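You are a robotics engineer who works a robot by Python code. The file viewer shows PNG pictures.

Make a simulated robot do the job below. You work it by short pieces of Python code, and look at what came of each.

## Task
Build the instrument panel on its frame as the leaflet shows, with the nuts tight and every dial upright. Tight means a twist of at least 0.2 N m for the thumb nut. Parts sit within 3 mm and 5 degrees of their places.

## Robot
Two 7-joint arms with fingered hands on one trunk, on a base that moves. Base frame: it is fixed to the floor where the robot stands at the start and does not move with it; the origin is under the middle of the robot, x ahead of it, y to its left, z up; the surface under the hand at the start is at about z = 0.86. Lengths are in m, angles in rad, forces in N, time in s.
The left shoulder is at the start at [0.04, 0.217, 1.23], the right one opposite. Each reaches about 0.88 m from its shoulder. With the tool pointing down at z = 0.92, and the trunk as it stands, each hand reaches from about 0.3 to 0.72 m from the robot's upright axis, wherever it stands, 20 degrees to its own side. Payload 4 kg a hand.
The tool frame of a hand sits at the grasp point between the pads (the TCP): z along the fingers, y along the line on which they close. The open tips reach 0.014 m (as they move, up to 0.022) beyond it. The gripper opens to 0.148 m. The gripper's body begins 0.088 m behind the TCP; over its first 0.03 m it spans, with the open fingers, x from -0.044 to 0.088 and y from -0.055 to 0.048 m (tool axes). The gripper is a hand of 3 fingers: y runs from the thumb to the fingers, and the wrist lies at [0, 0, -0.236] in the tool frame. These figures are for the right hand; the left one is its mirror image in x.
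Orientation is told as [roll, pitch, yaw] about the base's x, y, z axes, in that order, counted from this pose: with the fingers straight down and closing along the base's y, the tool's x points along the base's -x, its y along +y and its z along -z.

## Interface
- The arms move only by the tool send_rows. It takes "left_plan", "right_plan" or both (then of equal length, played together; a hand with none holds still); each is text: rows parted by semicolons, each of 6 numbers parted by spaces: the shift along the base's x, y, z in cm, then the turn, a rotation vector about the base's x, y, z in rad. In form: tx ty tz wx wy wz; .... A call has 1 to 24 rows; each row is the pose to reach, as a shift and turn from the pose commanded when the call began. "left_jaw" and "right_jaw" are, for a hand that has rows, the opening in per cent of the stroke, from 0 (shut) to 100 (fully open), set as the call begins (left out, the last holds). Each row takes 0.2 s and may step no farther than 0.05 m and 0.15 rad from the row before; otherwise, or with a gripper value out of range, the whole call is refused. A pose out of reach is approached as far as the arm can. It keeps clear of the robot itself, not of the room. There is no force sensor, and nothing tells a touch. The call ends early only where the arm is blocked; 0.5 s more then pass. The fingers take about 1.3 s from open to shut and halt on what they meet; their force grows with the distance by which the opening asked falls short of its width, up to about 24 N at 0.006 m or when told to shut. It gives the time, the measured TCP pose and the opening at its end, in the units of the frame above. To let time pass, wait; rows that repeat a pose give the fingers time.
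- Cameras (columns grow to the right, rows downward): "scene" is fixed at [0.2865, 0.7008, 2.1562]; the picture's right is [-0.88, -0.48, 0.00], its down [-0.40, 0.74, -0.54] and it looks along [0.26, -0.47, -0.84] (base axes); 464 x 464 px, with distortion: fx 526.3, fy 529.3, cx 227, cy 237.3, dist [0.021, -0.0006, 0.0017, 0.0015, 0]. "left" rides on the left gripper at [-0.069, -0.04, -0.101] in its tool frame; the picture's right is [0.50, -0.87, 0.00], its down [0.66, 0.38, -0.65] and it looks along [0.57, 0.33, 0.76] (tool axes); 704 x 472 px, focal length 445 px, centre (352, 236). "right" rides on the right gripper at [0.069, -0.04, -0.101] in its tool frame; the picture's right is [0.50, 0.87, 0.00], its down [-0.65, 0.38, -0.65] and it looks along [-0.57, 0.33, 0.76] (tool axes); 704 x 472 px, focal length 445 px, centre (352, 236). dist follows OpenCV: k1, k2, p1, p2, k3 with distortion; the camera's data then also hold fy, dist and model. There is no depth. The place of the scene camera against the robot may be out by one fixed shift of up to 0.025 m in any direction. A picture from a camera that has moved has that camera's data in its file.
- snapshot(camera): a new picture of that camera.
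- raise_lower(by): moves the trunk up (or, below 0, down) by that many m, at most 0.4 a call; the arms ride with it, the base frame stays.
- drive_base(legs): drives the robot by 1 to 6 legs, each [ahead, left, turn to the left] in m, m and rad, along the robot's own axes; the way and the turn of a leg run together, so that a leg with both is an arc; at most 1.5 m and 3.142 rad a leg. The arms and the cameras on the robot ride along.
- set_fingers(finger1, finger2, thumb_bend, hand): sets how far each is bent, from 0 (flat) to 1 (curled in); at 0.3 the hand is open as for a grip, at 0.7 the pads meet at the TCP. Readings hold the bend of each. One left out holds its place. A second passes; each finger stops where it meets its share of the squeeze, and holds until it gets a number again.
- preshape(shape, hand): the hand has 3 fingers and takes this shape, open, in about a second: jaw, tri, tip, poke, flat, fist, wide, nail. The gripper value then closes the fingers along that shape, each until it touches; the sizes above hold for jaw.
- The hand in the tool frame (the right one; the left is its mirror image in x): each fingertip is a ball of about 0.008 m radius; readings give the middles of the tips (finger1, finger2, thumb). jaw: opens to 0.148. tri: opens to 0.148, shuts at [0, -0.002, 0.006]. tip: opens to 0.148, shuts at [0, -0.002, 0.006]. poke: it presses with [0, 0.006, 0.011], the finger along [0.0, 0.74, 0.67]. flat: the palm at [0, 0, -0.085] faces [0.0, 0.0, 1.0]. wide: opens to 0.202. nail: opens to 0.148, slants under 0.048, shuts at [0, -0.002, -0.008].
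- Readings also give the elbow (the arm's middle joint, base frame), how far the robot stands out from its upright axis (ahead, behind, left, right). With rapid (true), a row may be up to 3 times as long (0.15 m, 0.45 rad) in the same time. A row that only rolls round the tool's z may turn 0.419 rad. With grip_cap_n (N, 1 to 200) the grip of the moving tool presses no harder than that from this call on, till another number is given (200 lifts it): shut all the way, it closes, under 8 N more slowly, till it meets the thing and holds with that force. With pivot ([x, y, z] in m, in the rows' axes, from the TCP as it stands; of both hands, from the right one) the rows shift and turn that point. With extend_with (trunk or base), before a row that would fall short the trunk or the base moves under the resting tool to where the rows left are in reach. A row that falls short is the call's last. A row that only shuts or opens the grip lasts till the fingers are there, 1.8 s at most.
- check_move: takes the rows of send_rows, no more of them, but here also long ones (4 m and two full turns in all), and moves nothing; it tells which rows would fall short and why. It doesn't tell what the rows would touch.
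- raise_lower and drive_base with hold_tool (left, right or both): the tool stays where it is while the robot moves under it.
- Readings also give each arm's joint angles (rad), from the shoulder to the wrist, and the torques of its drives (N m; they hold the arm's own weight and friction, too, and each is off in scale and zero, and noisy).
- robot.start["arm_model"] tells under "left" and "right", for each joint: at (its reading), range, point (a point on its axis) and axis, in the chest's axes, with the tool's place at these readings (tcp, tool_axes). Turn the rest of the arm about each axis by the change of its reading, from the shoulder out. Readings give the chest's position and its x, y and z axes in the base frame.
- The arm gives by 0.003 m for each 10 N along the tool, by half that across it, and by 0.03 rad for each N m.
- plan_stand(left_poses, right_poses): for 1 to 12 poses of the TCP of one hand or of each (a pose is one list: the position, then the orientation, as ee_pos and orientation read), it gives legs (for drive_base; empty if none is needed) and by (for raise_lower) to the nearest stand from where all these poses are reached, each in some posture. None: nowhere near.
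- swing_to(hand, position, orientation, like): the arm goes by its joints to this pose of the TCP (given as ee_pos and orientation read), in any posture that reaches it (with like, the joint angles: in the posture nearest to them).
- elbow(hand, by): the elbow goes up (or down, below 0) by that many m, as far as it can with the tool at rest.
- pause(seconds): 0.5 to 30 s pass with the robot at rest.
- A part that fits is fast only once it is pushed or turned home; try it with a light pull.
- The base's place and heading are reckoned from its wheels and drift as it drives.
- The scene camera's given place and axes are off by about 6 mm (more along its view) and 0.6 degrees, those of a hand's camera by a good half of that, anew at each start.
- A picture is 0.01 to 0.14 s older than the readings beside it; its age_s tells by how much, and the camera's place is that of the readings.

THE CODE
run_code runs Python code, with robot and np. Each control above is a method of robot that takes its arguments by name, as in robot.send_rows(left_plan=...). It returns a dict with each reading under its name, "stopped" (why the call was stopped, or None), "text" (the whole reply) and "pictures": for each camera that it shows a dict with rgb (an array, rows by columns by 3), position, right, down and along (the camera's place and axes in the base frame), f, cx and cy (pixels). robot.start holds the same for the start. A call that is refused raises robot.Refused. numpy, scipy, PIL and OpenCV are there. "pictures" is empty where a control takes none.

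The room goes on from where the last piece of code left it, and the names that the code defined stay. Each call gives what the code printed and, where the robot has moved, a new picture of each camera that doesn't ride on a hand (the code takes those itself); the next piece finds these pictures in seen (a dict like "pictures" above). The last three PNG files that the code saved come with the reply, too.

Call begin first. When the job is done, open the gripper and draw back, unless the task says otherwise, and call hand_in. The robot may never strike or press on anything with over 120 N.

Request:
begin()

```text
The code runs in /workdir/runs/start0.
clock: 0.0
left_ee_pos: [0.386, 0.2359, 1.1758]
left_orientation: [-0.001, 0.002, -0.001]
left_width: 0.1477
left_shape: jaw
left_bend: [0.3, 0.3, 0.3]
left_fingertips: [[-0.071, 0.0409, 0.006], [0.0707, 0.0409, 0.0062], [0.0003, -0.0822, 0.0061]]
left_joint angles: [1.951, 0.883, -1.415, 2.068, -1.99, 2.323, -1.162]
left_joint torques: [14.23, -3.69, 4.86, -1.64, -0.09, 0.09, 0.14]
left_elbow: [0.2737, 0.479, 1.3285]
right_ee_pos: [0.3749, -0.0776, 1.1567]
right_orientation: [-0.001, 0.001, 0.0]
right_width: 0.1478
right_shape: jaw
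right_bend: [0.3, 0.3, 0.3]
right_fingertips: [[0.0716, 0.0406, 0.0057], [-0.071, 0.0409, 0.0057], [0.0, -0.0824, 0.0062]]
right_joint angles: [1.815, 0.449, -1.288, 2.047, -2.009, 2.265, 2.428]
right_joint torques: [16.91, -1.56, 7.62, -3.25, 0.05, -0.04, 0.07]
right_elbow: [0.37, -0.3501, 1.3183]
trunk travel left (down, up): [-0.4, 0.106]
robot x, y, heading: [-0.0004, -0.0009, 0.001]
stands out: [0.481, 0.276, 0.549, 0.415]
chest position: [0.0048, 0.0001, 1.229]
chest axes: [[1.0, 0.0, -0.0042], [0.0, 1.0, -0.0007], [0.0042, 0.0007, 1.0]]
at 0 s; pictures: scene
```

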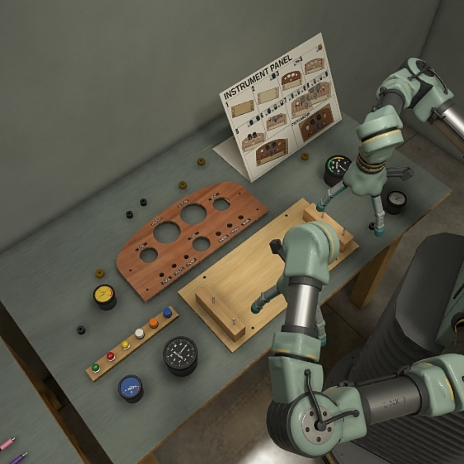

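```python
import numpy as np, cv2, json
from PIL import Image
print(robot.start.keys())
for k,v in robot.start.items():
    if k not in('pictures','text'): print(k, v)
s=robot.start['pictures']['scene']
print({k:v for k,v in s.items() if k!='rgb'})
Image.fromarray(s['rgb']).resize((1392,1392),Image.LANCZOS).save('scene.png')
for c in ['left','right']:
    r=robot.snapshot(camera=c)
    p=r['pictures'][c]
    print({k:v for k,v in p.items() if k!='rgb'})
    Image.fromarray(p['rgb']).save(c+'.png')
print(r.keys()); print(r['text'])
```

```text
dict_keys(['stopped', 'text', 'clock', 'left_ee_pos', 'left_orientation', 'left_width', 'left_shape', 'left_bend', 'left_fingertips', 'left_joint angles', 'left_joint torques', 'left_elbow', 'right_ee_pos', 'right_orientation', 'right_width', 'right_shape', 'right_bend', 'right_fingertips', 'right_joint angles', 'right_joint torques', 'right_elbow', 'trunk travel left (down, up)', 'robot x, y, heading', 'stands out', 'chest position', 'chest axes', 'pictures', 'arm_model'])
stopped None
clock 0.0
left_ee_pos [0.386, 0.2359, 1.1758]
left_orientation [-0.001, 0.002, -0.001]
left_width 0.1477
left_shape jaw
left_bend [0.3, 0.3, 0.3]
left_fingertips [[-0.071, 0.0409, 0.006], [0.0707, 0.0409, 0.0062], [0.0003, -0.0822, 0.0061]]
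left_joint angles [1.951, 0.883, -1.415, 2.068, -1.99, 2.323, -1.162]
left_joint torques [14.23, -3.69, 4.86, -1.64, -0.09, 0.09, 0.14]
left_elbow [0.2737, 0.479, 1.3285]
right_ee_pos [0.3749, -0.0776, 1.1567]
right_orientation [-0.001, 0.001, 0.0]
right_width 0.1478
right_shape jaw
right_bend [0.3, 0.3, 0.3]
right_fingertips [[0.0716, 0.0406, 0.0057], [-0.071, 0.0409, 0.0057], [0.0, -0.0824, 0.0062]]
right_joint angles [1.815, 0.449, -1.288, 2.047, -2.009, 2.265, 2.428]
right_joint torques [16.91, -1.56, 7.62, -3.25, 0.05, -0.04, 0.07]
right_elbow [0.37, -0.3501, 1.3183]
trunk travel left (down, up) [-0.4, 0.106]
robot x, y, heading [-0.0004, -0.0009, 0.001]
stands out [0.481, 0.276, 0.549, 0.415]
chest position [0.0048, 0.0001, 1.229]
chest axes [[1.0, 0.0, -0.0042], [0.0, 1.0, -0.0007], [0.0042, 0.0007, 1.0]]
arm_model {'left': {'at': [1.95198, 0.88296, -1.41581, 2.06822, -1.9895, 2.32234, -1.16291], 'range': [[-1.15192, 2.96706], [-0.40143, 2.56563], [-2.56563, 2.56563], [0.03491, 2.51327], [-2.86234, 2.86234], [-2.86234, 2.86234], [-3.00197, 3.00197]], 'point': [[0.0348, 0.1455, 0.0011], [0.0348, 0.2156, 0.0011], [0.0993, 0.3003, 0.0273], [0.2692, 0.4789, 0.1014], [0.3198, 0.4085, 0.1373], [0.3746, 0.2347, 0.187], [0.375, 0.2348, 0.132]], 'axis': [[0.0, -1.0, -0.0007], [-0.3759, -0.0007, 0.9267], [-0.5883, -0.7724, -0.2392], [0.4818, -0.0973, -0.8708], [-0.29, 0.9201, -0.2633], [0.3395, 0.7946, 0.5033], [-0.0075, -0.0007, 1.0]], 'slides': [False, False, False, False, False, False, False], 'tcp': [0.3764, 0.2349, -0.0487], 'tool_axes': [[-1.0, -0.0003, -0.0075], [-0.0003, 1.0, 0.0007], [0.0075, 0.0007, -1.0]]}, 'right': {'at': [1.81444, 0.44855, -1.28823, 2.04797, -2.00905, 2.26474, 2.42863], 'range': [[-1.15192, 2.96706], [-0.40143, 2.56563], [-2.56563, 2.56563], [0.03491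, 2.51327], [-2.86234, 2.86234], [-2.86234, 2.86234], [-3.00197, 3.00197]], 'point': [[0.0348, -0.1473, 0.0009], [0.0348, -0.2175, 0.0008], [0.1305, -0.265, 0.025], [0.364, -0.3499, 0.0926], [0.3827, -0.2635, 0.1241], [0.3632, -0.0807, 0.1676], [0.3636, -0.0806, 0.1126]], 'axis': [[0.0, -1.0, -0.0007], [0.2453, 0.0007, -0.9695], [0.8736, -0.4337, 0.2207], [-0.3528, -0.2519, 0.9012], [-0.1034, 0.9677, 0.23], [-0.6513, 0.5671, -0.5041], [0.0073, 0.0015, -1.0]], 'slides': [False, False, False, False, False, False, False], 'tcp': [0.3649, -0.0804, -0.0681], 'tool_axes': [[-1.0, -0.0001, -0.0073], [-0.0001, 1.0, 0.0014], [0.0073, 0.0015, -1.0]]}}
{'position': array([0.2865, 0.7008, 2.1562]), 'right': array([-0.8786, -0.4775,  0.    ]), 'down': array([-0.4031,  0.7417, -0.5362]), 'along': array([ 0.256 , -0.4711, -0.8441]), 'f': 526.3, 'cx': 227.0, 'cy': 237.3, 'fy': 529.3, 'dist': array([ 0.021 , -0.0006,  0.0017,  0.0015,  0.    ]), 'model': 'radial', 'age_s': 0.135}
{'position': array([0.4544, 0.1979, 1.2775]), 'right': array([-0.4999, -0.8661,  0.0012]), 'down': array([-0.6541,  0.3784,  0.6549]), 'along': array([-0.5676,  0.3266, -0.7557]), 'f': 445.3, 'cx': 352.0, 'cy': 236.0, 'age_s': 0.112}
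{'position': array([ 0.3059, -0.1188,  1.2583]), 'right': array([-4.996e-01,  8.663e-01,  6.000e-04]), 'down': array([0.6559, 0.3777, 0.6536]), 'along': array([ 0.566 ,  0.3269, -0.7568]), 'f': 445.3, 'cx': 352.0, 'cy': 236.0, 'age_s': 0.109}
dict_keys(['stopped', 'text', 'taken', 'pictures'])
taken
at 0 s; pictures: scene.png, left.png, right.png
```

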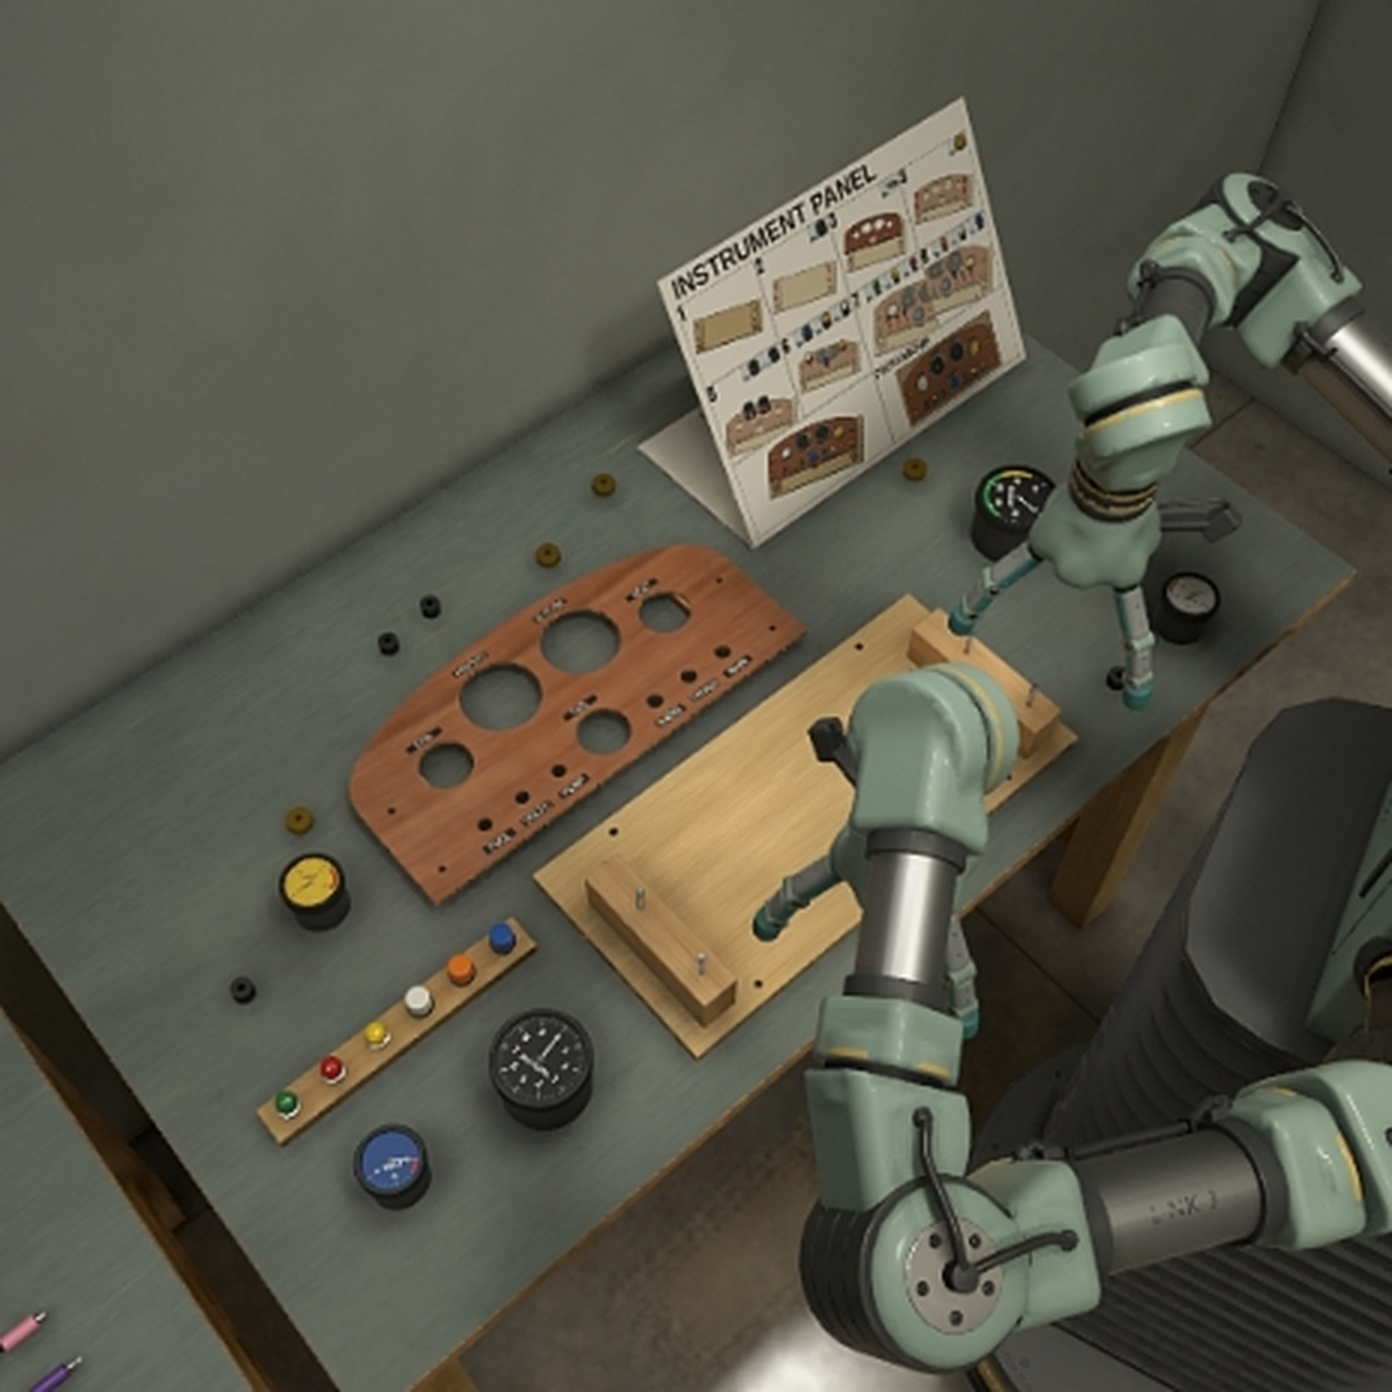

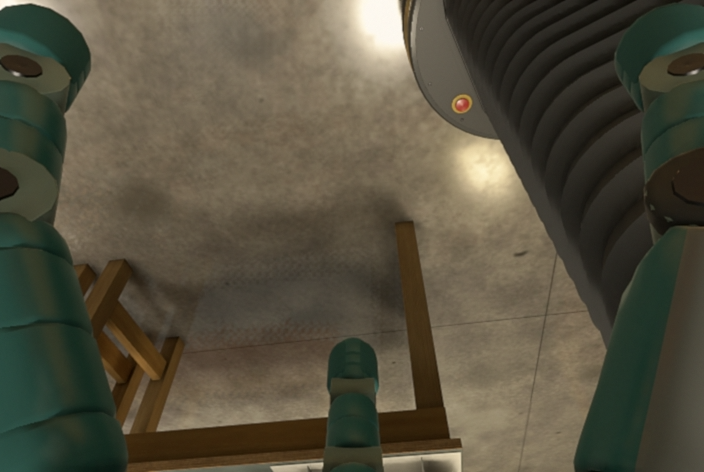

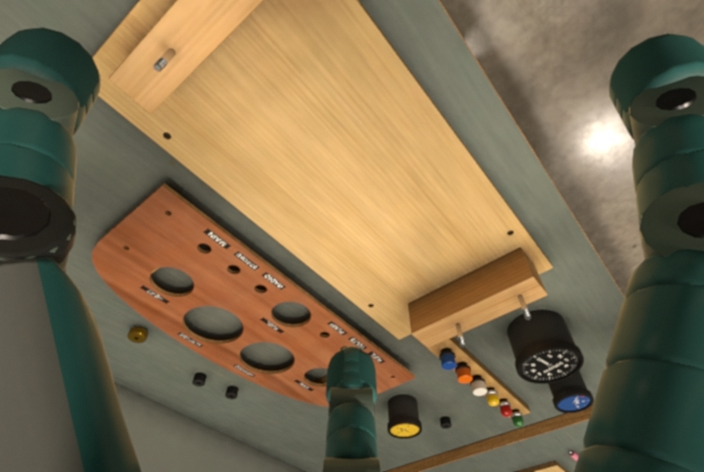

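```python
src = r'''
import numpy as np, cv2, time
from PIL import Image, ImageDraw
from scipy.spatial.transform import Rotation as Rot
R0=np.diag([-1.,1,-1])
def o2R(o): return Rot.from_euler('xyz',o).as_matrix()@R0
def R2o(R): return Rot.from_matrix(R@R0.T).as_euler('xyz')
def camK(p):
    return np.array([[p['f'],0,p['cx']],[0,p.get('fy',p['f']),p['cy']],[0,0,1.]]), np.array(p.get('dist',np.zeros(5)),float)
def camR(p):
    M=np.array([p['right'],p['down'],p['along']],float)
    u,s,vt=np.linalg.svd(M); return u@vt
def proj(p,P):
    P=np.asarray(P,float); sh=P.shape[:-1]
    Q=(P.reshape(-1,3)-np.array(p['position']))@camR(p).T
    K,d=camK(p)
    z=np.where(Q[:,2]>1e-4,Q[:,2],1e-9)
    x=Q[:,0]/z;y=Q[:,1]/z
    r2=x*x+y*y
    if np.any(d):
        f=1+d[0]*r2+d[1]*r2*r2
        x,y=x*f+2*d[2]*x*y+d[3]*(r2+2*x*x), y*f+d[2]*(r2+2*y*y)+2*d[3]*x*y
    return np.stack([K[0,0]*x+K[0,2],K[1,1]*y+K[1,2]],-1).reshape(sh+(2,))
def ray(p,uv):
    K,d=camK(p)
    x=cv2.undistortPoints(np.array(uv,float).reshape(-1,1,2),K,d).reshape(-1,2)
    v=np.c_[x,np.ones(len(x))]@camR(p)
    v/=np.linalg.norm(v,axis=1,keepdims=True)
    return v[0] if np.ndim(uv)==1 else v
def onz(p,uv,z):
    v=ray(p,uv); c=np.array(p['position'])
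    return c+v*((z-c[2])/v[...,2])[...,None]
def tri(obs):
    A=np.zeros((3,3));b=np.zeros(3)
    for p,uv in obs:
        v=ray(p,uv);M=np.eye(3)-np.outer(v,v);A+=M;b+=M@np.array(p['position'])
    X=np.linalg.solve(A,b)
    return X,[np.round(proj(p,X)-np.array(uv),1) for p,uv in obs]
def ortho(p,z,x0,x1,y0,y1,res=0.001,grid=None,interp=cv2.INTER_CUBIC):
    # picture: up=+x, left=+y
    xs=np.arange(x1,x0,-res); ys=np.arange(y1,y0,-res)
    X,Y=np.meshgrid(xs,ys,indexing='ij')
    uv=proj(p,np.stack([X,Y,np.full_like(X,z)],-1)).astype(np.float32)
    im=cv2.remap(p['rgb'],uv[...,0],uv[...,1],interp)
    if grid:
        im=im.copy()
        for x in np.arange(np.ceil(x0/grid)*grid,x1,grid):
            r=int(round((x1-x)/res)); ov=im.copy(); cv2.line(ov,(0,r),(im.shape[1],r),(0,255,255),1); im=cv2.addWeighted(ov,.35,im,.65,0); cv2.putText(im,'%.3f'%x,(2,r-2),0,0.4,(255,255,0),1)
        for y in np.arange(np.ceil(y0/grid)*grid,y1,grid):
            c=int(round((y1-y)/res)); ov=im.copy(); cv2.line(ov,(c,0),(c,im.shape[0]),(0,255,255),1); im=cv2.addWeighted(ov,.35,im,.65,0); cv2.putText(im,'%.3f'%y,(c+2,12),0,0.4,(255,255,0),1)
    return im
def save(im,name,s=1):
    if isinstance(im,dict): im=im['rgb']
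    if s!=1: im=cv2.resize(im,None,fx=s,fy=s,interpolation=cv2.INTER_CUBIC)
    Image.fromarray(im).save(name+'.png')
'''
open('lib.py','w').write(src)
exec(src)
s=robot.start['pictures']['scene']
save(ortho(s,0.86,0.2,1.1,-0.7,0.85,0.001,0.1),'o')
```

```text
at 0 s; pictures: o.png
```

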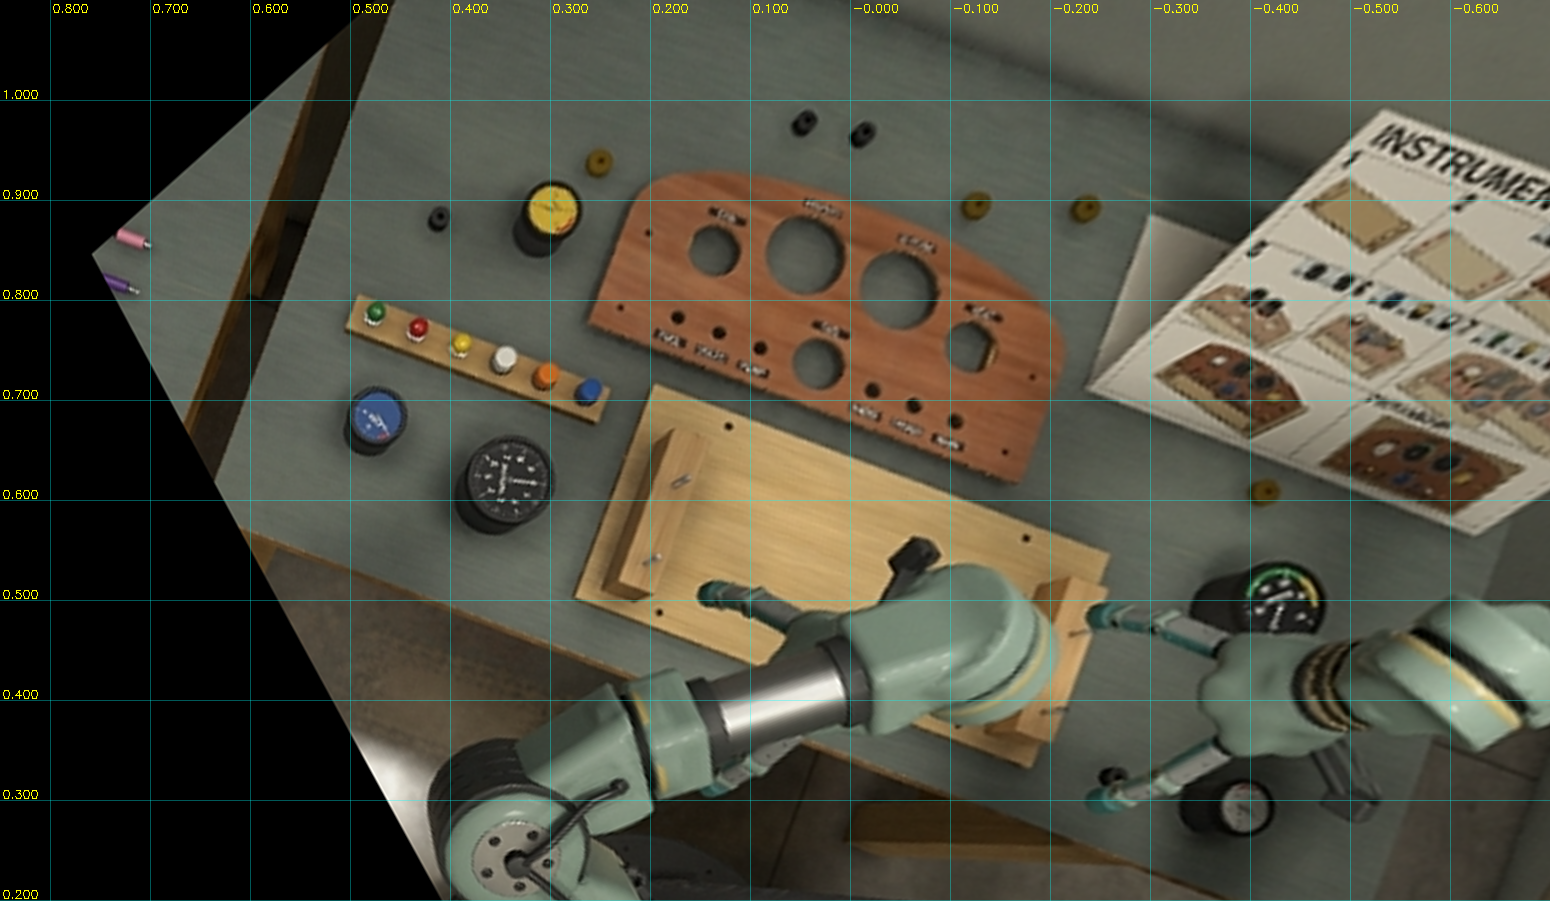

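```python
src2 = r'''
ST=dict(last=None)
CMD={}
CAMT={'left':(np.array([-0.069,-0.04,-0.101]),np.array([[0.50,-0.866,0],[0.655,0.378,-0.655],[0.567,0.327,0.756]])),
      'right':(np.array([0.069,-0.04,-0.101]),np.array([[0.50,0.866,0],[-0.655,0.378,-0.655],[-0.567,0.327,0.756]]))}
def pose(h,r=None):
    r=r or ST['last']; return np.array(r[h+'_ee_pos']),o2R(r[h+'_orientation'])
def sync(h=None):
    for k in ([h] if h else ['left','right']): CMD[k]=pose(k)
def upd(r,resync=False):
    ST['last']=r
    if r.get('stopped'): print('STOPPED:',r['stopped'])
    if resync: sync()
    return r
def rep(h):
    r=ST['last']; print(h,'pos',r[h+'_ee_pos'],'ori',r[h+'_orientation'],'w',r[h+'_width'],'q',np.round(r[h+'_joint angles'],2).tolist(),'t',r['clock'])
def rows_to(h,wps,step=0.03,astep=0.12,start=None):
    p0,Ra=start or CMD[h]; out=[]
    for p,R in wps:
        p=np.array(p,float); R=Ra if R is None else R
        rv=Rot.from_matrix(R@Ra.T).as_rotvec()
        n=max(1,int(np.ceil(max(np.linalg.norm(p-p0)/step,np.linalg.norm(rv)/astep)-1e-9)))
        for i in range(1,n+1): out.append((p0+(p-p0)*i/n,Rot.from_rotvec(rv*i/n).as_matrix()@Ra))
        p0,Ra=p,R
    return out
def fmt(h,rows):
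    p0,Ra=CMD[h]
    return '; '.join(' '.join('%.4f'%v for v in np.r_[(p-p0)*100,Rot.from_matrix(R@Ra.T).as_rotvec()]) for p,R in rows)
def play(plans,jaws={},**kw):
    n=max(len(v) for v in plans.values())
    plans={h:list(v)+[v[-1]]*(n-len(v)) for h,v in plans.items()}
    for i in range(0,n,24):
        a=dict(kw)
        for h,v in plans.items():
            a[h+'_plan']=fmt(h,v[i:i+24])
            if i==0 and jaws.get(h) is not None: a[h+'_jaw']=float(jaws[h])
        r=robot.send_rows(**a); upd(r)
        bad=False
        for h,v in plans.items():
            CMD[h]=v[i:i+24][-1]
            e=np.linalg.norm(pose(h)[0]-CMD[h][0]); ea=np.linalg.norm(Rot.from_matrix(pose(h)[1]@CMD[h][1].T).as_rotvec())
            if r.get('stopped') or e>0.008 or ea>0.08:
                print('!! off',h,np.round(pose(h)[0]-CMD[h][0],4),round(ea,3)); print(r['text'][:400]); bad=True
                if r.get('stopped'): sync(h)
        if bad: return r
    return r
def go(h,p=None,R=None,jaw=None,step=0.04,astep=0.13,hold=0,**kw):
    p=CMD[h][0] if p is None else p
    rows=rows_to(h,[(p,R)],step,astep); rows+=[rows[-1]]*hold
    return play({h:rows},{h:jaw},**kw)
def path(h,wps,jaw=None,step=0.04,astep=0.13,**kw):
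    return play({h:rows_to(h,wps,step,astep)},{h:jaw},**kw)
def rel(h,d,**kw): return go(h,CMD[h][0]+np.array(d),**kw)
def check(h,p,R):
    r=robot.check_move(**{h+'_plan':fmt(h,[(np.array(p),R)])}); return r['text']
def snap(c):
    p=robot.snapshot(camera=c)['pictures'][c]
    if c!='scene': p['tcp']=pose(c)
    return p
def campose(h,cpos,target,up=(0,0,1)):
    a=np.array(target,float)-np.array(cpos); a/=np.linalg.norm(a)
    d=np.array(up,float); d=d-a*(d@a); d/=np.linalg.norm(d)
    W=np.array([np.cross(d,a),d,a])
    t,M=CAMT[h]; u,s,vt=np.linalg.svd(M); M=u@vt
    R=W.T@M
    return np.array(cpos)-R@t,R
def flip(p): return np.ascontiguousarray(p['rgb'][::-1,::-1])
'''
open('lib2.py','w').write(src2)
exec(src2)
upd(robot.start,True)
p,R=campose('right',(0.395,-0.341,1.14),(0.687,-0.447,1.0))
print(p,R2o(R)); print(check('right',p,R))
```

```text
[ 0.50297841 -0.38002742  1.08186634] [ 0.22754264 -0.37248113 -0.91470919]
every row is in reach
right fingertips at the last pose, as now bent (base frame): [[0.493, -0.303, 1.061], [0.574, -0.408, 1.112], [0.445, -0.437, 1.06]]
at 0 s; pictures: scene
```

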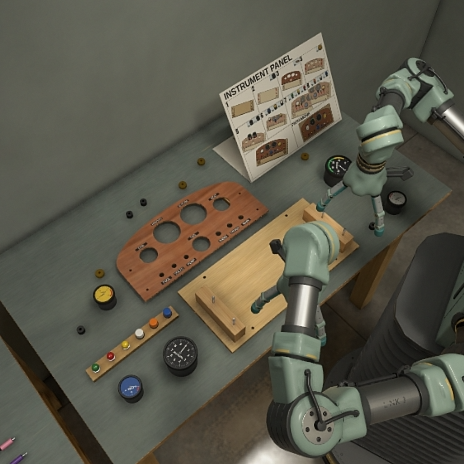

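```python
go('right',p,R); rep('right')
L1=snap('right'); save(flip(L1),'a',2)
```

```text
right pos [0.503, -0.3836, 1.0814] ori [0.233, -0.37, -0.915] w 0.1478 q [1.59, 1.17, -1.36, 2.04, -2.51, 1.97, 2.64] t 2.5
at 2 s; pictures: scene, a.png
```

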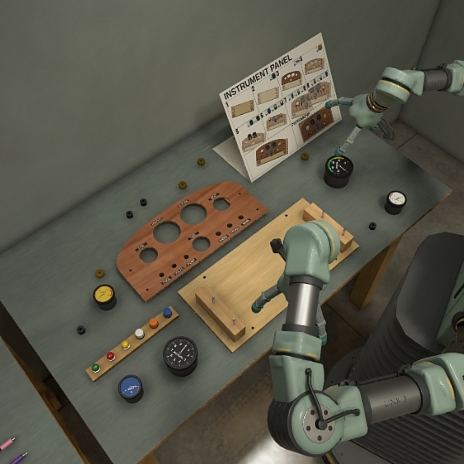

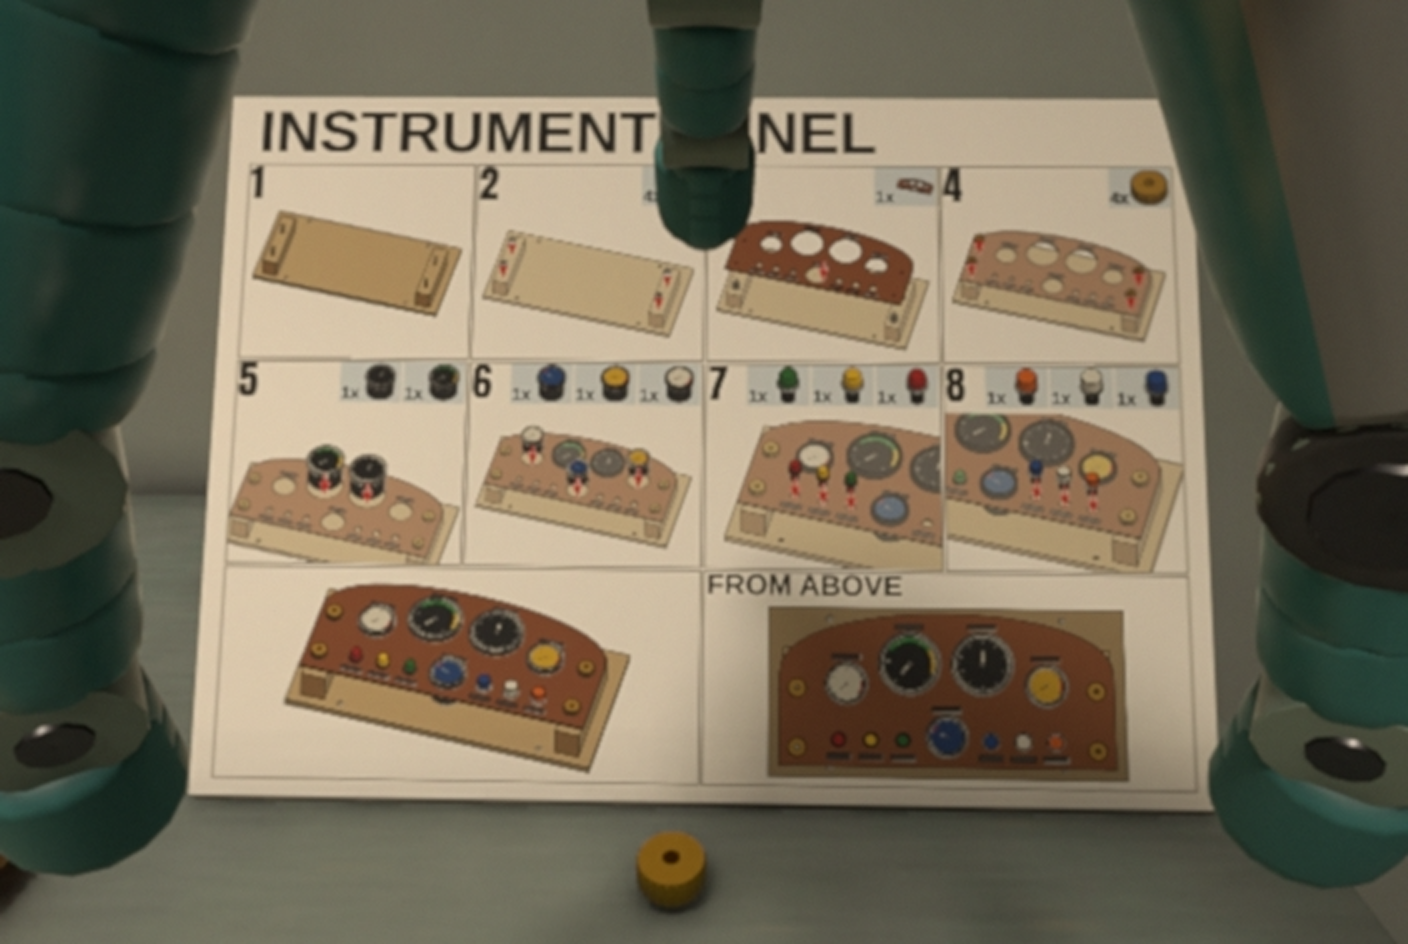

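```python
def uf(u,v,s=2): return (703-((u+.5)/s-.5),471-((v+.5)/s-.5))
def us(u,v,s=3): return ((u+.5)/s-.5,(v+.5)/s-.5)
S0=robot.start['pictures']['scene']
cs=[]
for a,b in [((234,97),(658,281)),((189,794),(752,546)),((1217,811),(1027,358))]:
    X,e=tri([(L1,uf(*a)),(S0,us(*b))]); print(X,e); cs.append(X)
TL,BL,BR=cs
print(np.linalg.norm(TL-BL),np.linalg.norm(BR-BL))
print(tri([(L1,uf(671,857)),(S0,us(915,466))]))
```

```text
[ 0.84953922 -0.29139399  1.12509429] [array([ 5. , -6.4]), array([ 0.6, -2.5])]
[ 0.7168018  -0.2375502   0.87086664] [array([  5.7, -10.8]), array([-0.8, -2.6])]
[ 0.55451031 -0.58737904  0.90166419] [array([ 4. , -3.8]), array([ 0.5, -1.1])]
0.29180485238845066 0.38686849366384907
(array([ 0.60815624, -0.40503987,  0.88569453]), [array([  4.3, -12.3]), array([-0.5, -2.6])])
at 2 s; pictures: none, as the robot has not moved
```

```python
ex=(BR-BL); ex[2]=0; ex/=np.linalg.norm(ex); eu=(TL-BL); eu-=ex*(eu@ex); eu/=np.linalg.norm(eu); n=np.cross(ex,eu); print(ex,eu,n)
def leafview(a,b,d,tilt=0.0):
    t=BL+ex*a+eu*b; v=n*np.cos(tilt)+eu*np.sin(tilt)
    return campose('right',t+v*d,t)
p,R=leafview(0.30,0.085,0.27,0.25); print(check('right',p,R))
go('right',p,R); L2=snap('right'); save(flip(L2),'a',2)
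```

```text
[-0.42083599 -0.90713674  0.        ] [ 0.44489307 -0.20639337  0.87147687] [-0.79054869  0.36674883  0.49043661]
every row is in reach
right fingertips at the last pose, as now bent (base frame): [[0.524, -0.403, 1.03], [0.605, -0.519, 1.042], [0.464, -0.532, 1.03]]
at 5 s; pictures: scene, a.png
```

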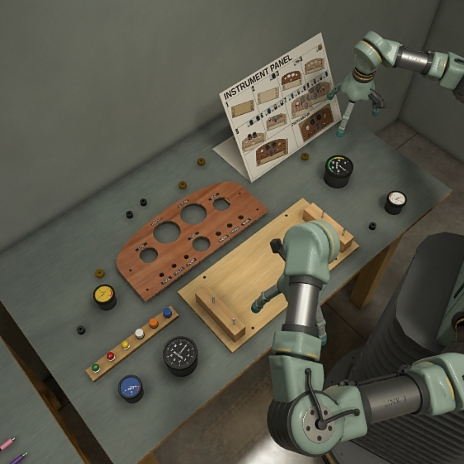

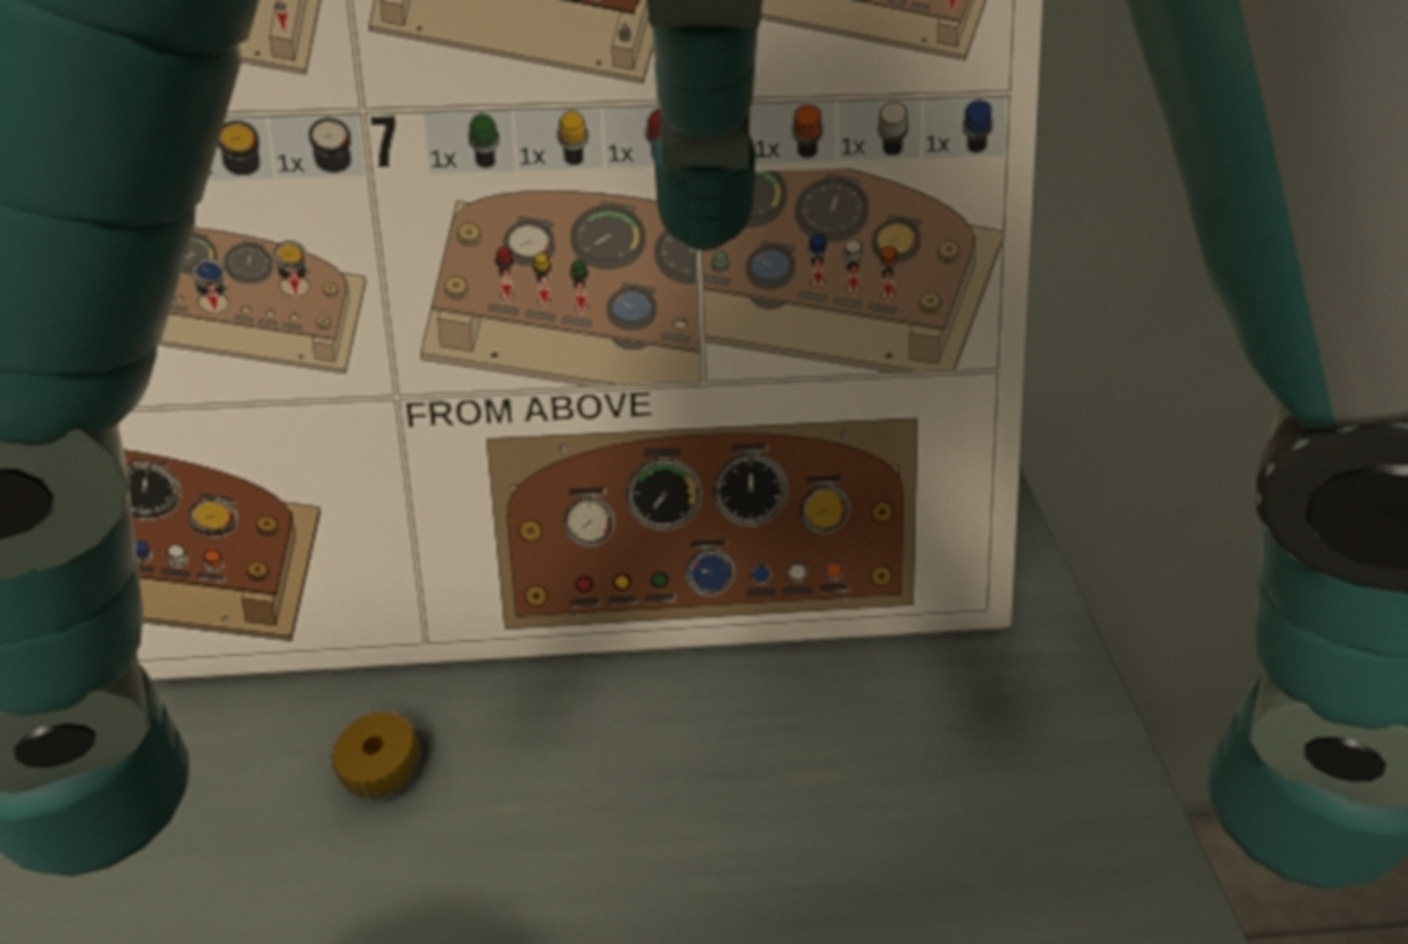

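```python
for a,b in [((1217,811),(1011,628)),((671,857),(372,745)),((768,606),(486,438)),((1122,611),(917,419)),((1128,781),(913,604)),((769,775),(505,628))]:
    print(tri([(L1,uf(*a)),(L2,uf(*b))]))
# floor/wall line in scene
for uv in [(1190,445),(1255,398),(1230,375),(1392,500)]:
    print(uv,onz(S0,us(*uv),0.0))
for uv in [(1355,572),(1030,335),(0,770),(660,340)]:
    print(uv,onz(S0,us(*uv),0.86))
print(onz(L2,uf(1200,815),0),onz(L2,uf(1400,808),0))
print(ST['last']['right_elbow'])
save(seen['scene']['rgb'][0:260,280:464],'a',5)
```

```text
(array([ 0.57844454, -0.62824921,  0.86801334]), [array([-0.7, -0.4]), array([0.7, 0.4])])
(array([ 0.62178332, -0.41290634,  0.87925998]), [array([-0.6, -0.9]), array([0.8, 0.9])])
(array([ 0.67772287, -0.47415638,  0.93838201]), [array([-0.6, -0.9]), array([0.8, 1.1])])
(array([ 0.6233708 , -0.60489489,  0.94036959]), [array([-0.2, -0.2]), array([0.2, 0.2])])
(array([ 0.59534019, -0.59590847,  0.87952582]), [array([-0., -0.]), array([0., 0.])])
(array([ 0.64666308, -0.46248677,  0.87998709]), [array([-0.5, -0.7]), array([0.6, 0.7])])
(1190, 445) [ 0.40737808 -1.44181229  0.        ]
(1255, 398) [ 0.34015711 -1.60807105  0.        ]
(1230, 375) [ 0.39864972 -1.64212734  0.        ]
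(1392, 500) [ 0.05544912 -1.48687679  0.        ]
(1355, 572) [ 0.15517195 -0.5020721   0.86      ]
(1030, 335) [ 0.57352296 -0.65989353  0.86      ]
(0, 770) [1.21816294 0.34203972 0.86      ]
(660, 340) [ 0.9416355 -0.4517414  0.86     ]
[ 0.65438195 -1.2588285   0.        ] [ 0.54995875 -1.50431781  0.        ]
[0.2312, -0.5272, 1.2366]
at 5 s; pictures: a.png
```

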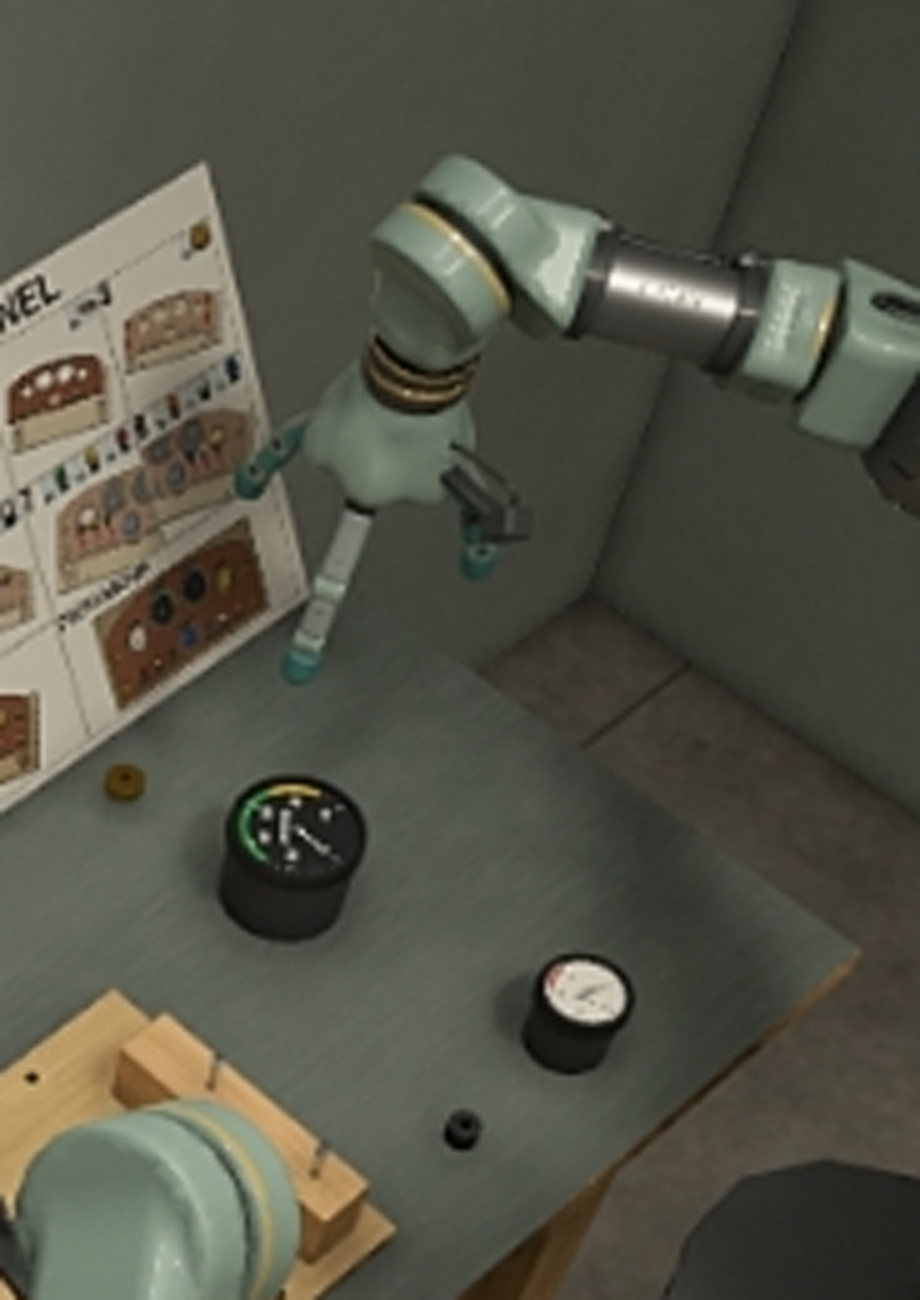

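```python
BR=np.array([0.578,-0.628,0.866]); ex=np.array([-0.375,-0.927,0]); eu=np.array([0.43,-0.174,0.886]); eu/=np.linalg.norm(eu); n=np.cross(ex,eu); BL=BR-0.42*ex
def tips(h,p,R): return p+np.array(ST['last'][h+'_fingertips'])@R.T
ims=[]
for a,b,d,t in [(0.31,0.055,0.2,0.0),(0.31,0.2,0.21,-0.1),(0.14,0.22,0.215,-0.1)]:
    p,R=leafview(a,b,d,t); T=tips('right',p,R); print((T-BL)@n,T[:,2],check('right',p,R)[:60])
```

```text
[0.09443617 0.01348633 0.0937046 ] [0.92212649 0.96739034 0.92184538] every row is in reach
right fingertips at the last pose, as 
[0.0998115  0.02859834 0.09909079] [1.04402354 1.1005497  1.04381159] every row is in reach
right fingertips at the last pose, as 
[0.10478629 0.03357313 0.10406558] [1.06360731 1.12013347 1.06339535] every row is in reach
right fingertips at the last pose, as
at 5 s; pictures: scene
```

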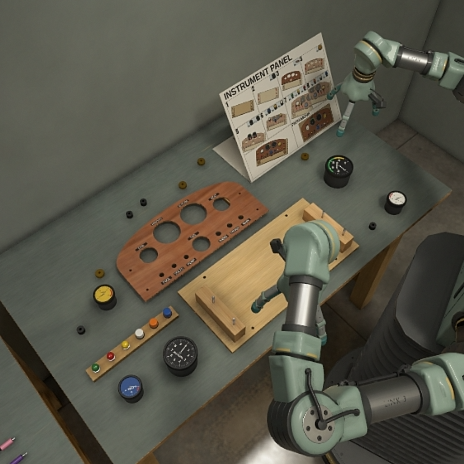

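```python
LP=[]
for i,(a,b,d,t) in enumerate([(0.31,0.055,0.205,0.3),(0.31,0.235,0.215,0.0),(0.14,0.235,0.215,0.0)]):
    p,R=leafview(a,b,d,t); T=tips('right',p,R); print((T-BL)@n,T[:,2])
    assert ((T-BL)@n).min()>0.025 and T[:,2].min()>0.96
    go('right',p,R); q=snap('right'); LP.append(q); save(flip(q),'abc'[i],2)
```

```text
[0.10713919 0.00218005 0.10641834] [0.95567845 0.96491327 0.95520935]
Traceback (most recent call last):
  File "code9", line 5, in <module>
    assert ((T-BL)@n).min()>0.025 and T[:,2].min()>0.96
           ^^^^^^^^^^^^^^^^^^^^^^^^^^^^^^^^^^^^^^^^^^^^
AssertionError
at 5 s; pictures: none, as the robot has not moved
```

```python
LP=[]
for i,(a,b,d,t) in enumerate([(0.31,0.055,0.226,0.25),(0.31,0.235,0.215,0.0),(0.14,0.235,0.215,0.0)]):
    p,R=leafview(a,b,d,t); T=tips('right',p,R); print((T-BL)@n,T[:,2])
    assert ((T-BL)@n).min()>0.022 and T[:,2].min()>0.955
    go('right',p,R); q=snap('right'); LP.append(q); save(flip(q),'abc'[i],2)
```

```text
[0.12685794 0.02529769 0.12613084] [0.96469462 0.98008097 0.96425435]
[0.10943548 0.02848564 0.10870391] [1.08855008 1.13381392 1.08826897]
[0.10943548 0.02848564 0.10870391] [1.08855008 1.13381392 1.08826897]
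at 9 s; pictures: scene, a.png, b.png, c.png
```

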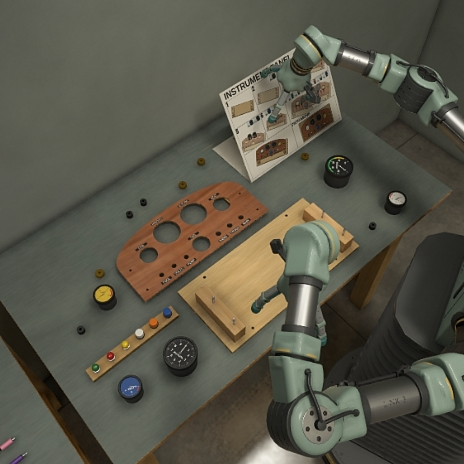

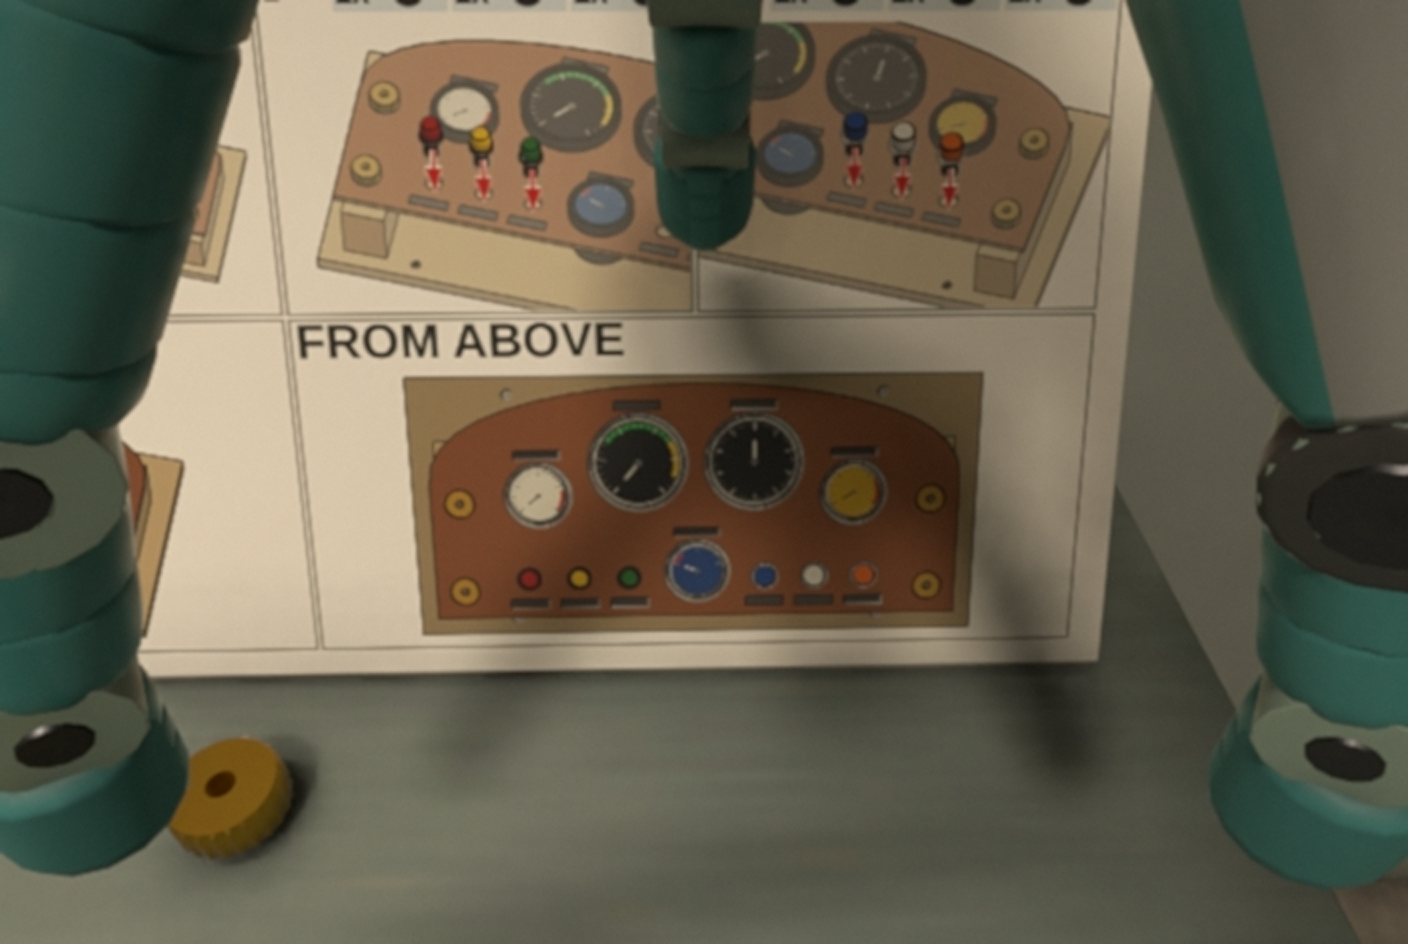

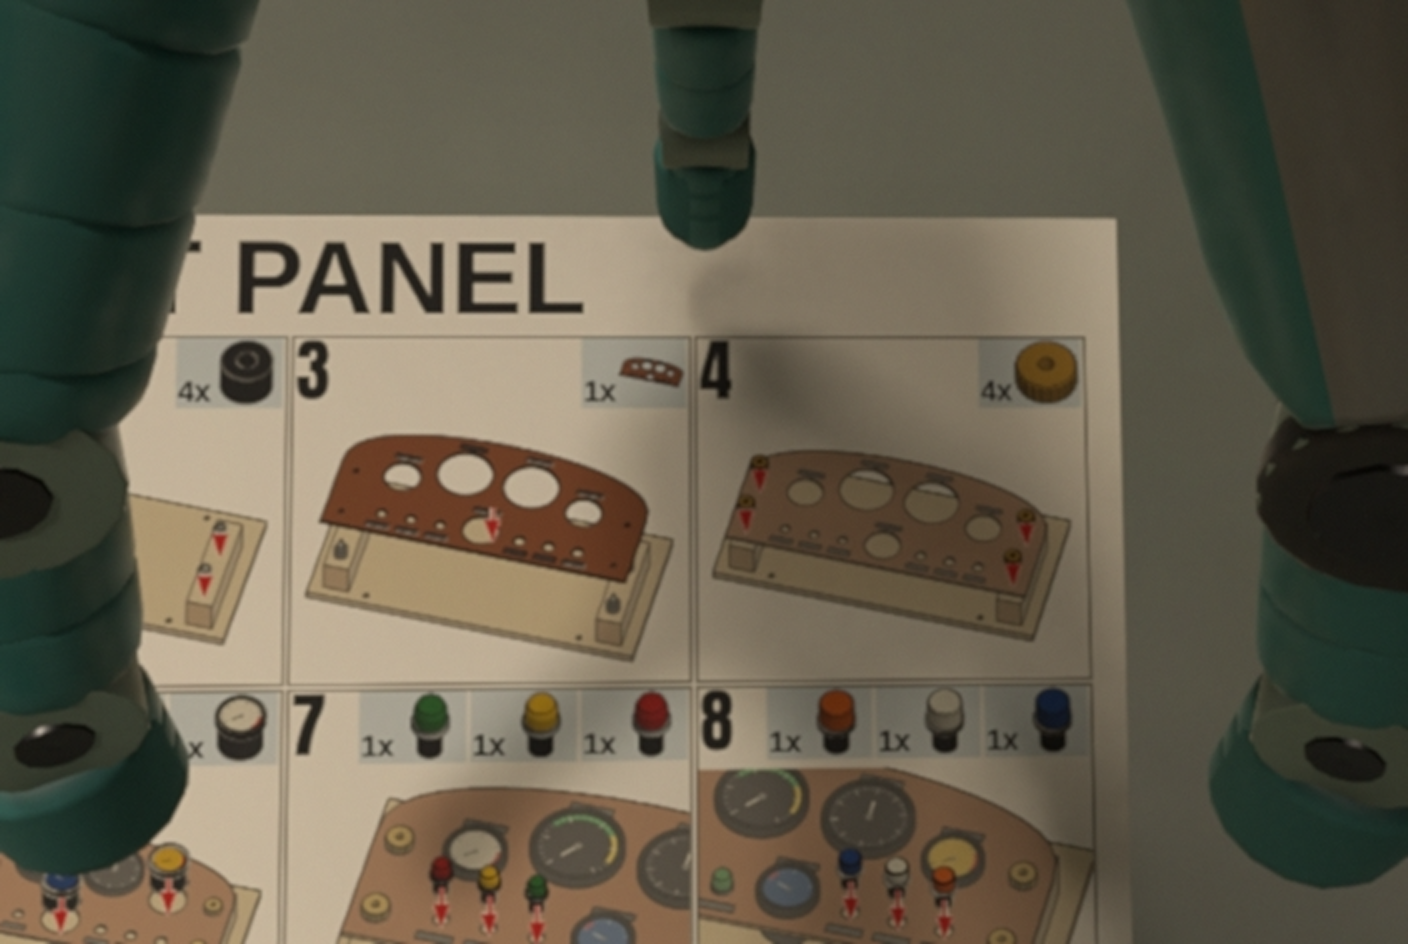

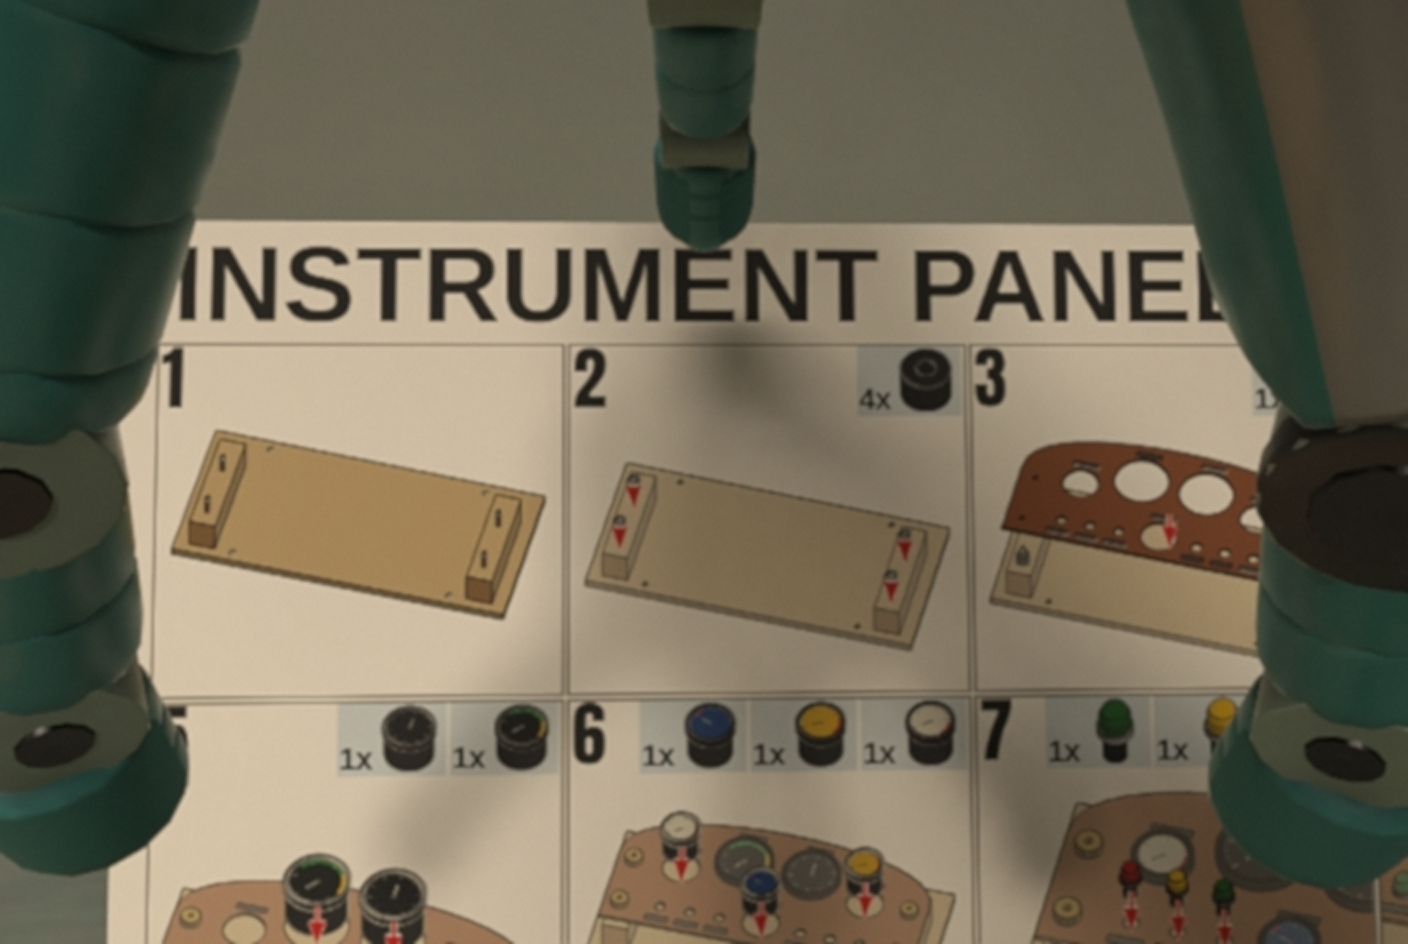

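```python
TH=np.radians(-21); U=np.array([np.cos(TH),np.sin(TH),0]); V=np.array([-np.sin(TH),np.cos(TH),0]); Z=np.array([0,0,1.])
def Rd(yaw): return o2R([0,0,yaw])
go('right',[0.45,-0.30,1.17],Rd(-0.3)); rep('right')
go('right',[0.45,-0.30,1.17],Rd(1.0)); 
go('right',[0.45,-0.30,1.17],Rd(np.radians(129))); rep('right')
p,R=campose('right',(0.45,-0.33,1.25),(0.45,-0.33,0.86),-U); print(p,R2o(R),check('right',p,R))
p,R=campose('left',(0.65,0.38,1.25),(0.65,0.38,0.86),-U); print(p,R2o(R),check('left',p,R))
```

```text
right pos [0.4493, -0.3018, 1.1725] ori [-0.003, -0.004, -0.297] w 0.1478 q [1.96, 0.94, -1.53, 1.82, -2.14, 2.35, 1.92] t 11.9
right pos [0.4489, -0.3021, 1.1731] ori [0.005, -0.004, 2.253] w 0.1478 q [2.15, 0.93, -1.82, 1.81, -1.91, 2.13, -0.55] t 17.0
[ 0.45538088 -0.33223691  1.12143857] [-0.4084625   0.6028537   2.12298816] every row is in reach
right fingertips at the last pose, as now bent (base frame): [[0.461, -0.413, 1.145], [0.4, -0.313, 1.065], [0.512, -0.28, 1.145]]
[0.65549556 0.37806184 1.12143857] [-0.4084625 -0.6028537  0.2855662] every row is in reach
left fingertips at the last pose, as now bent (base frame): [[0.712, 0.432, 1.145], [0.6, 0.399, 1.064], [0.662, 0.299, 1.145]]
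at 17 s; pictures: scene
```

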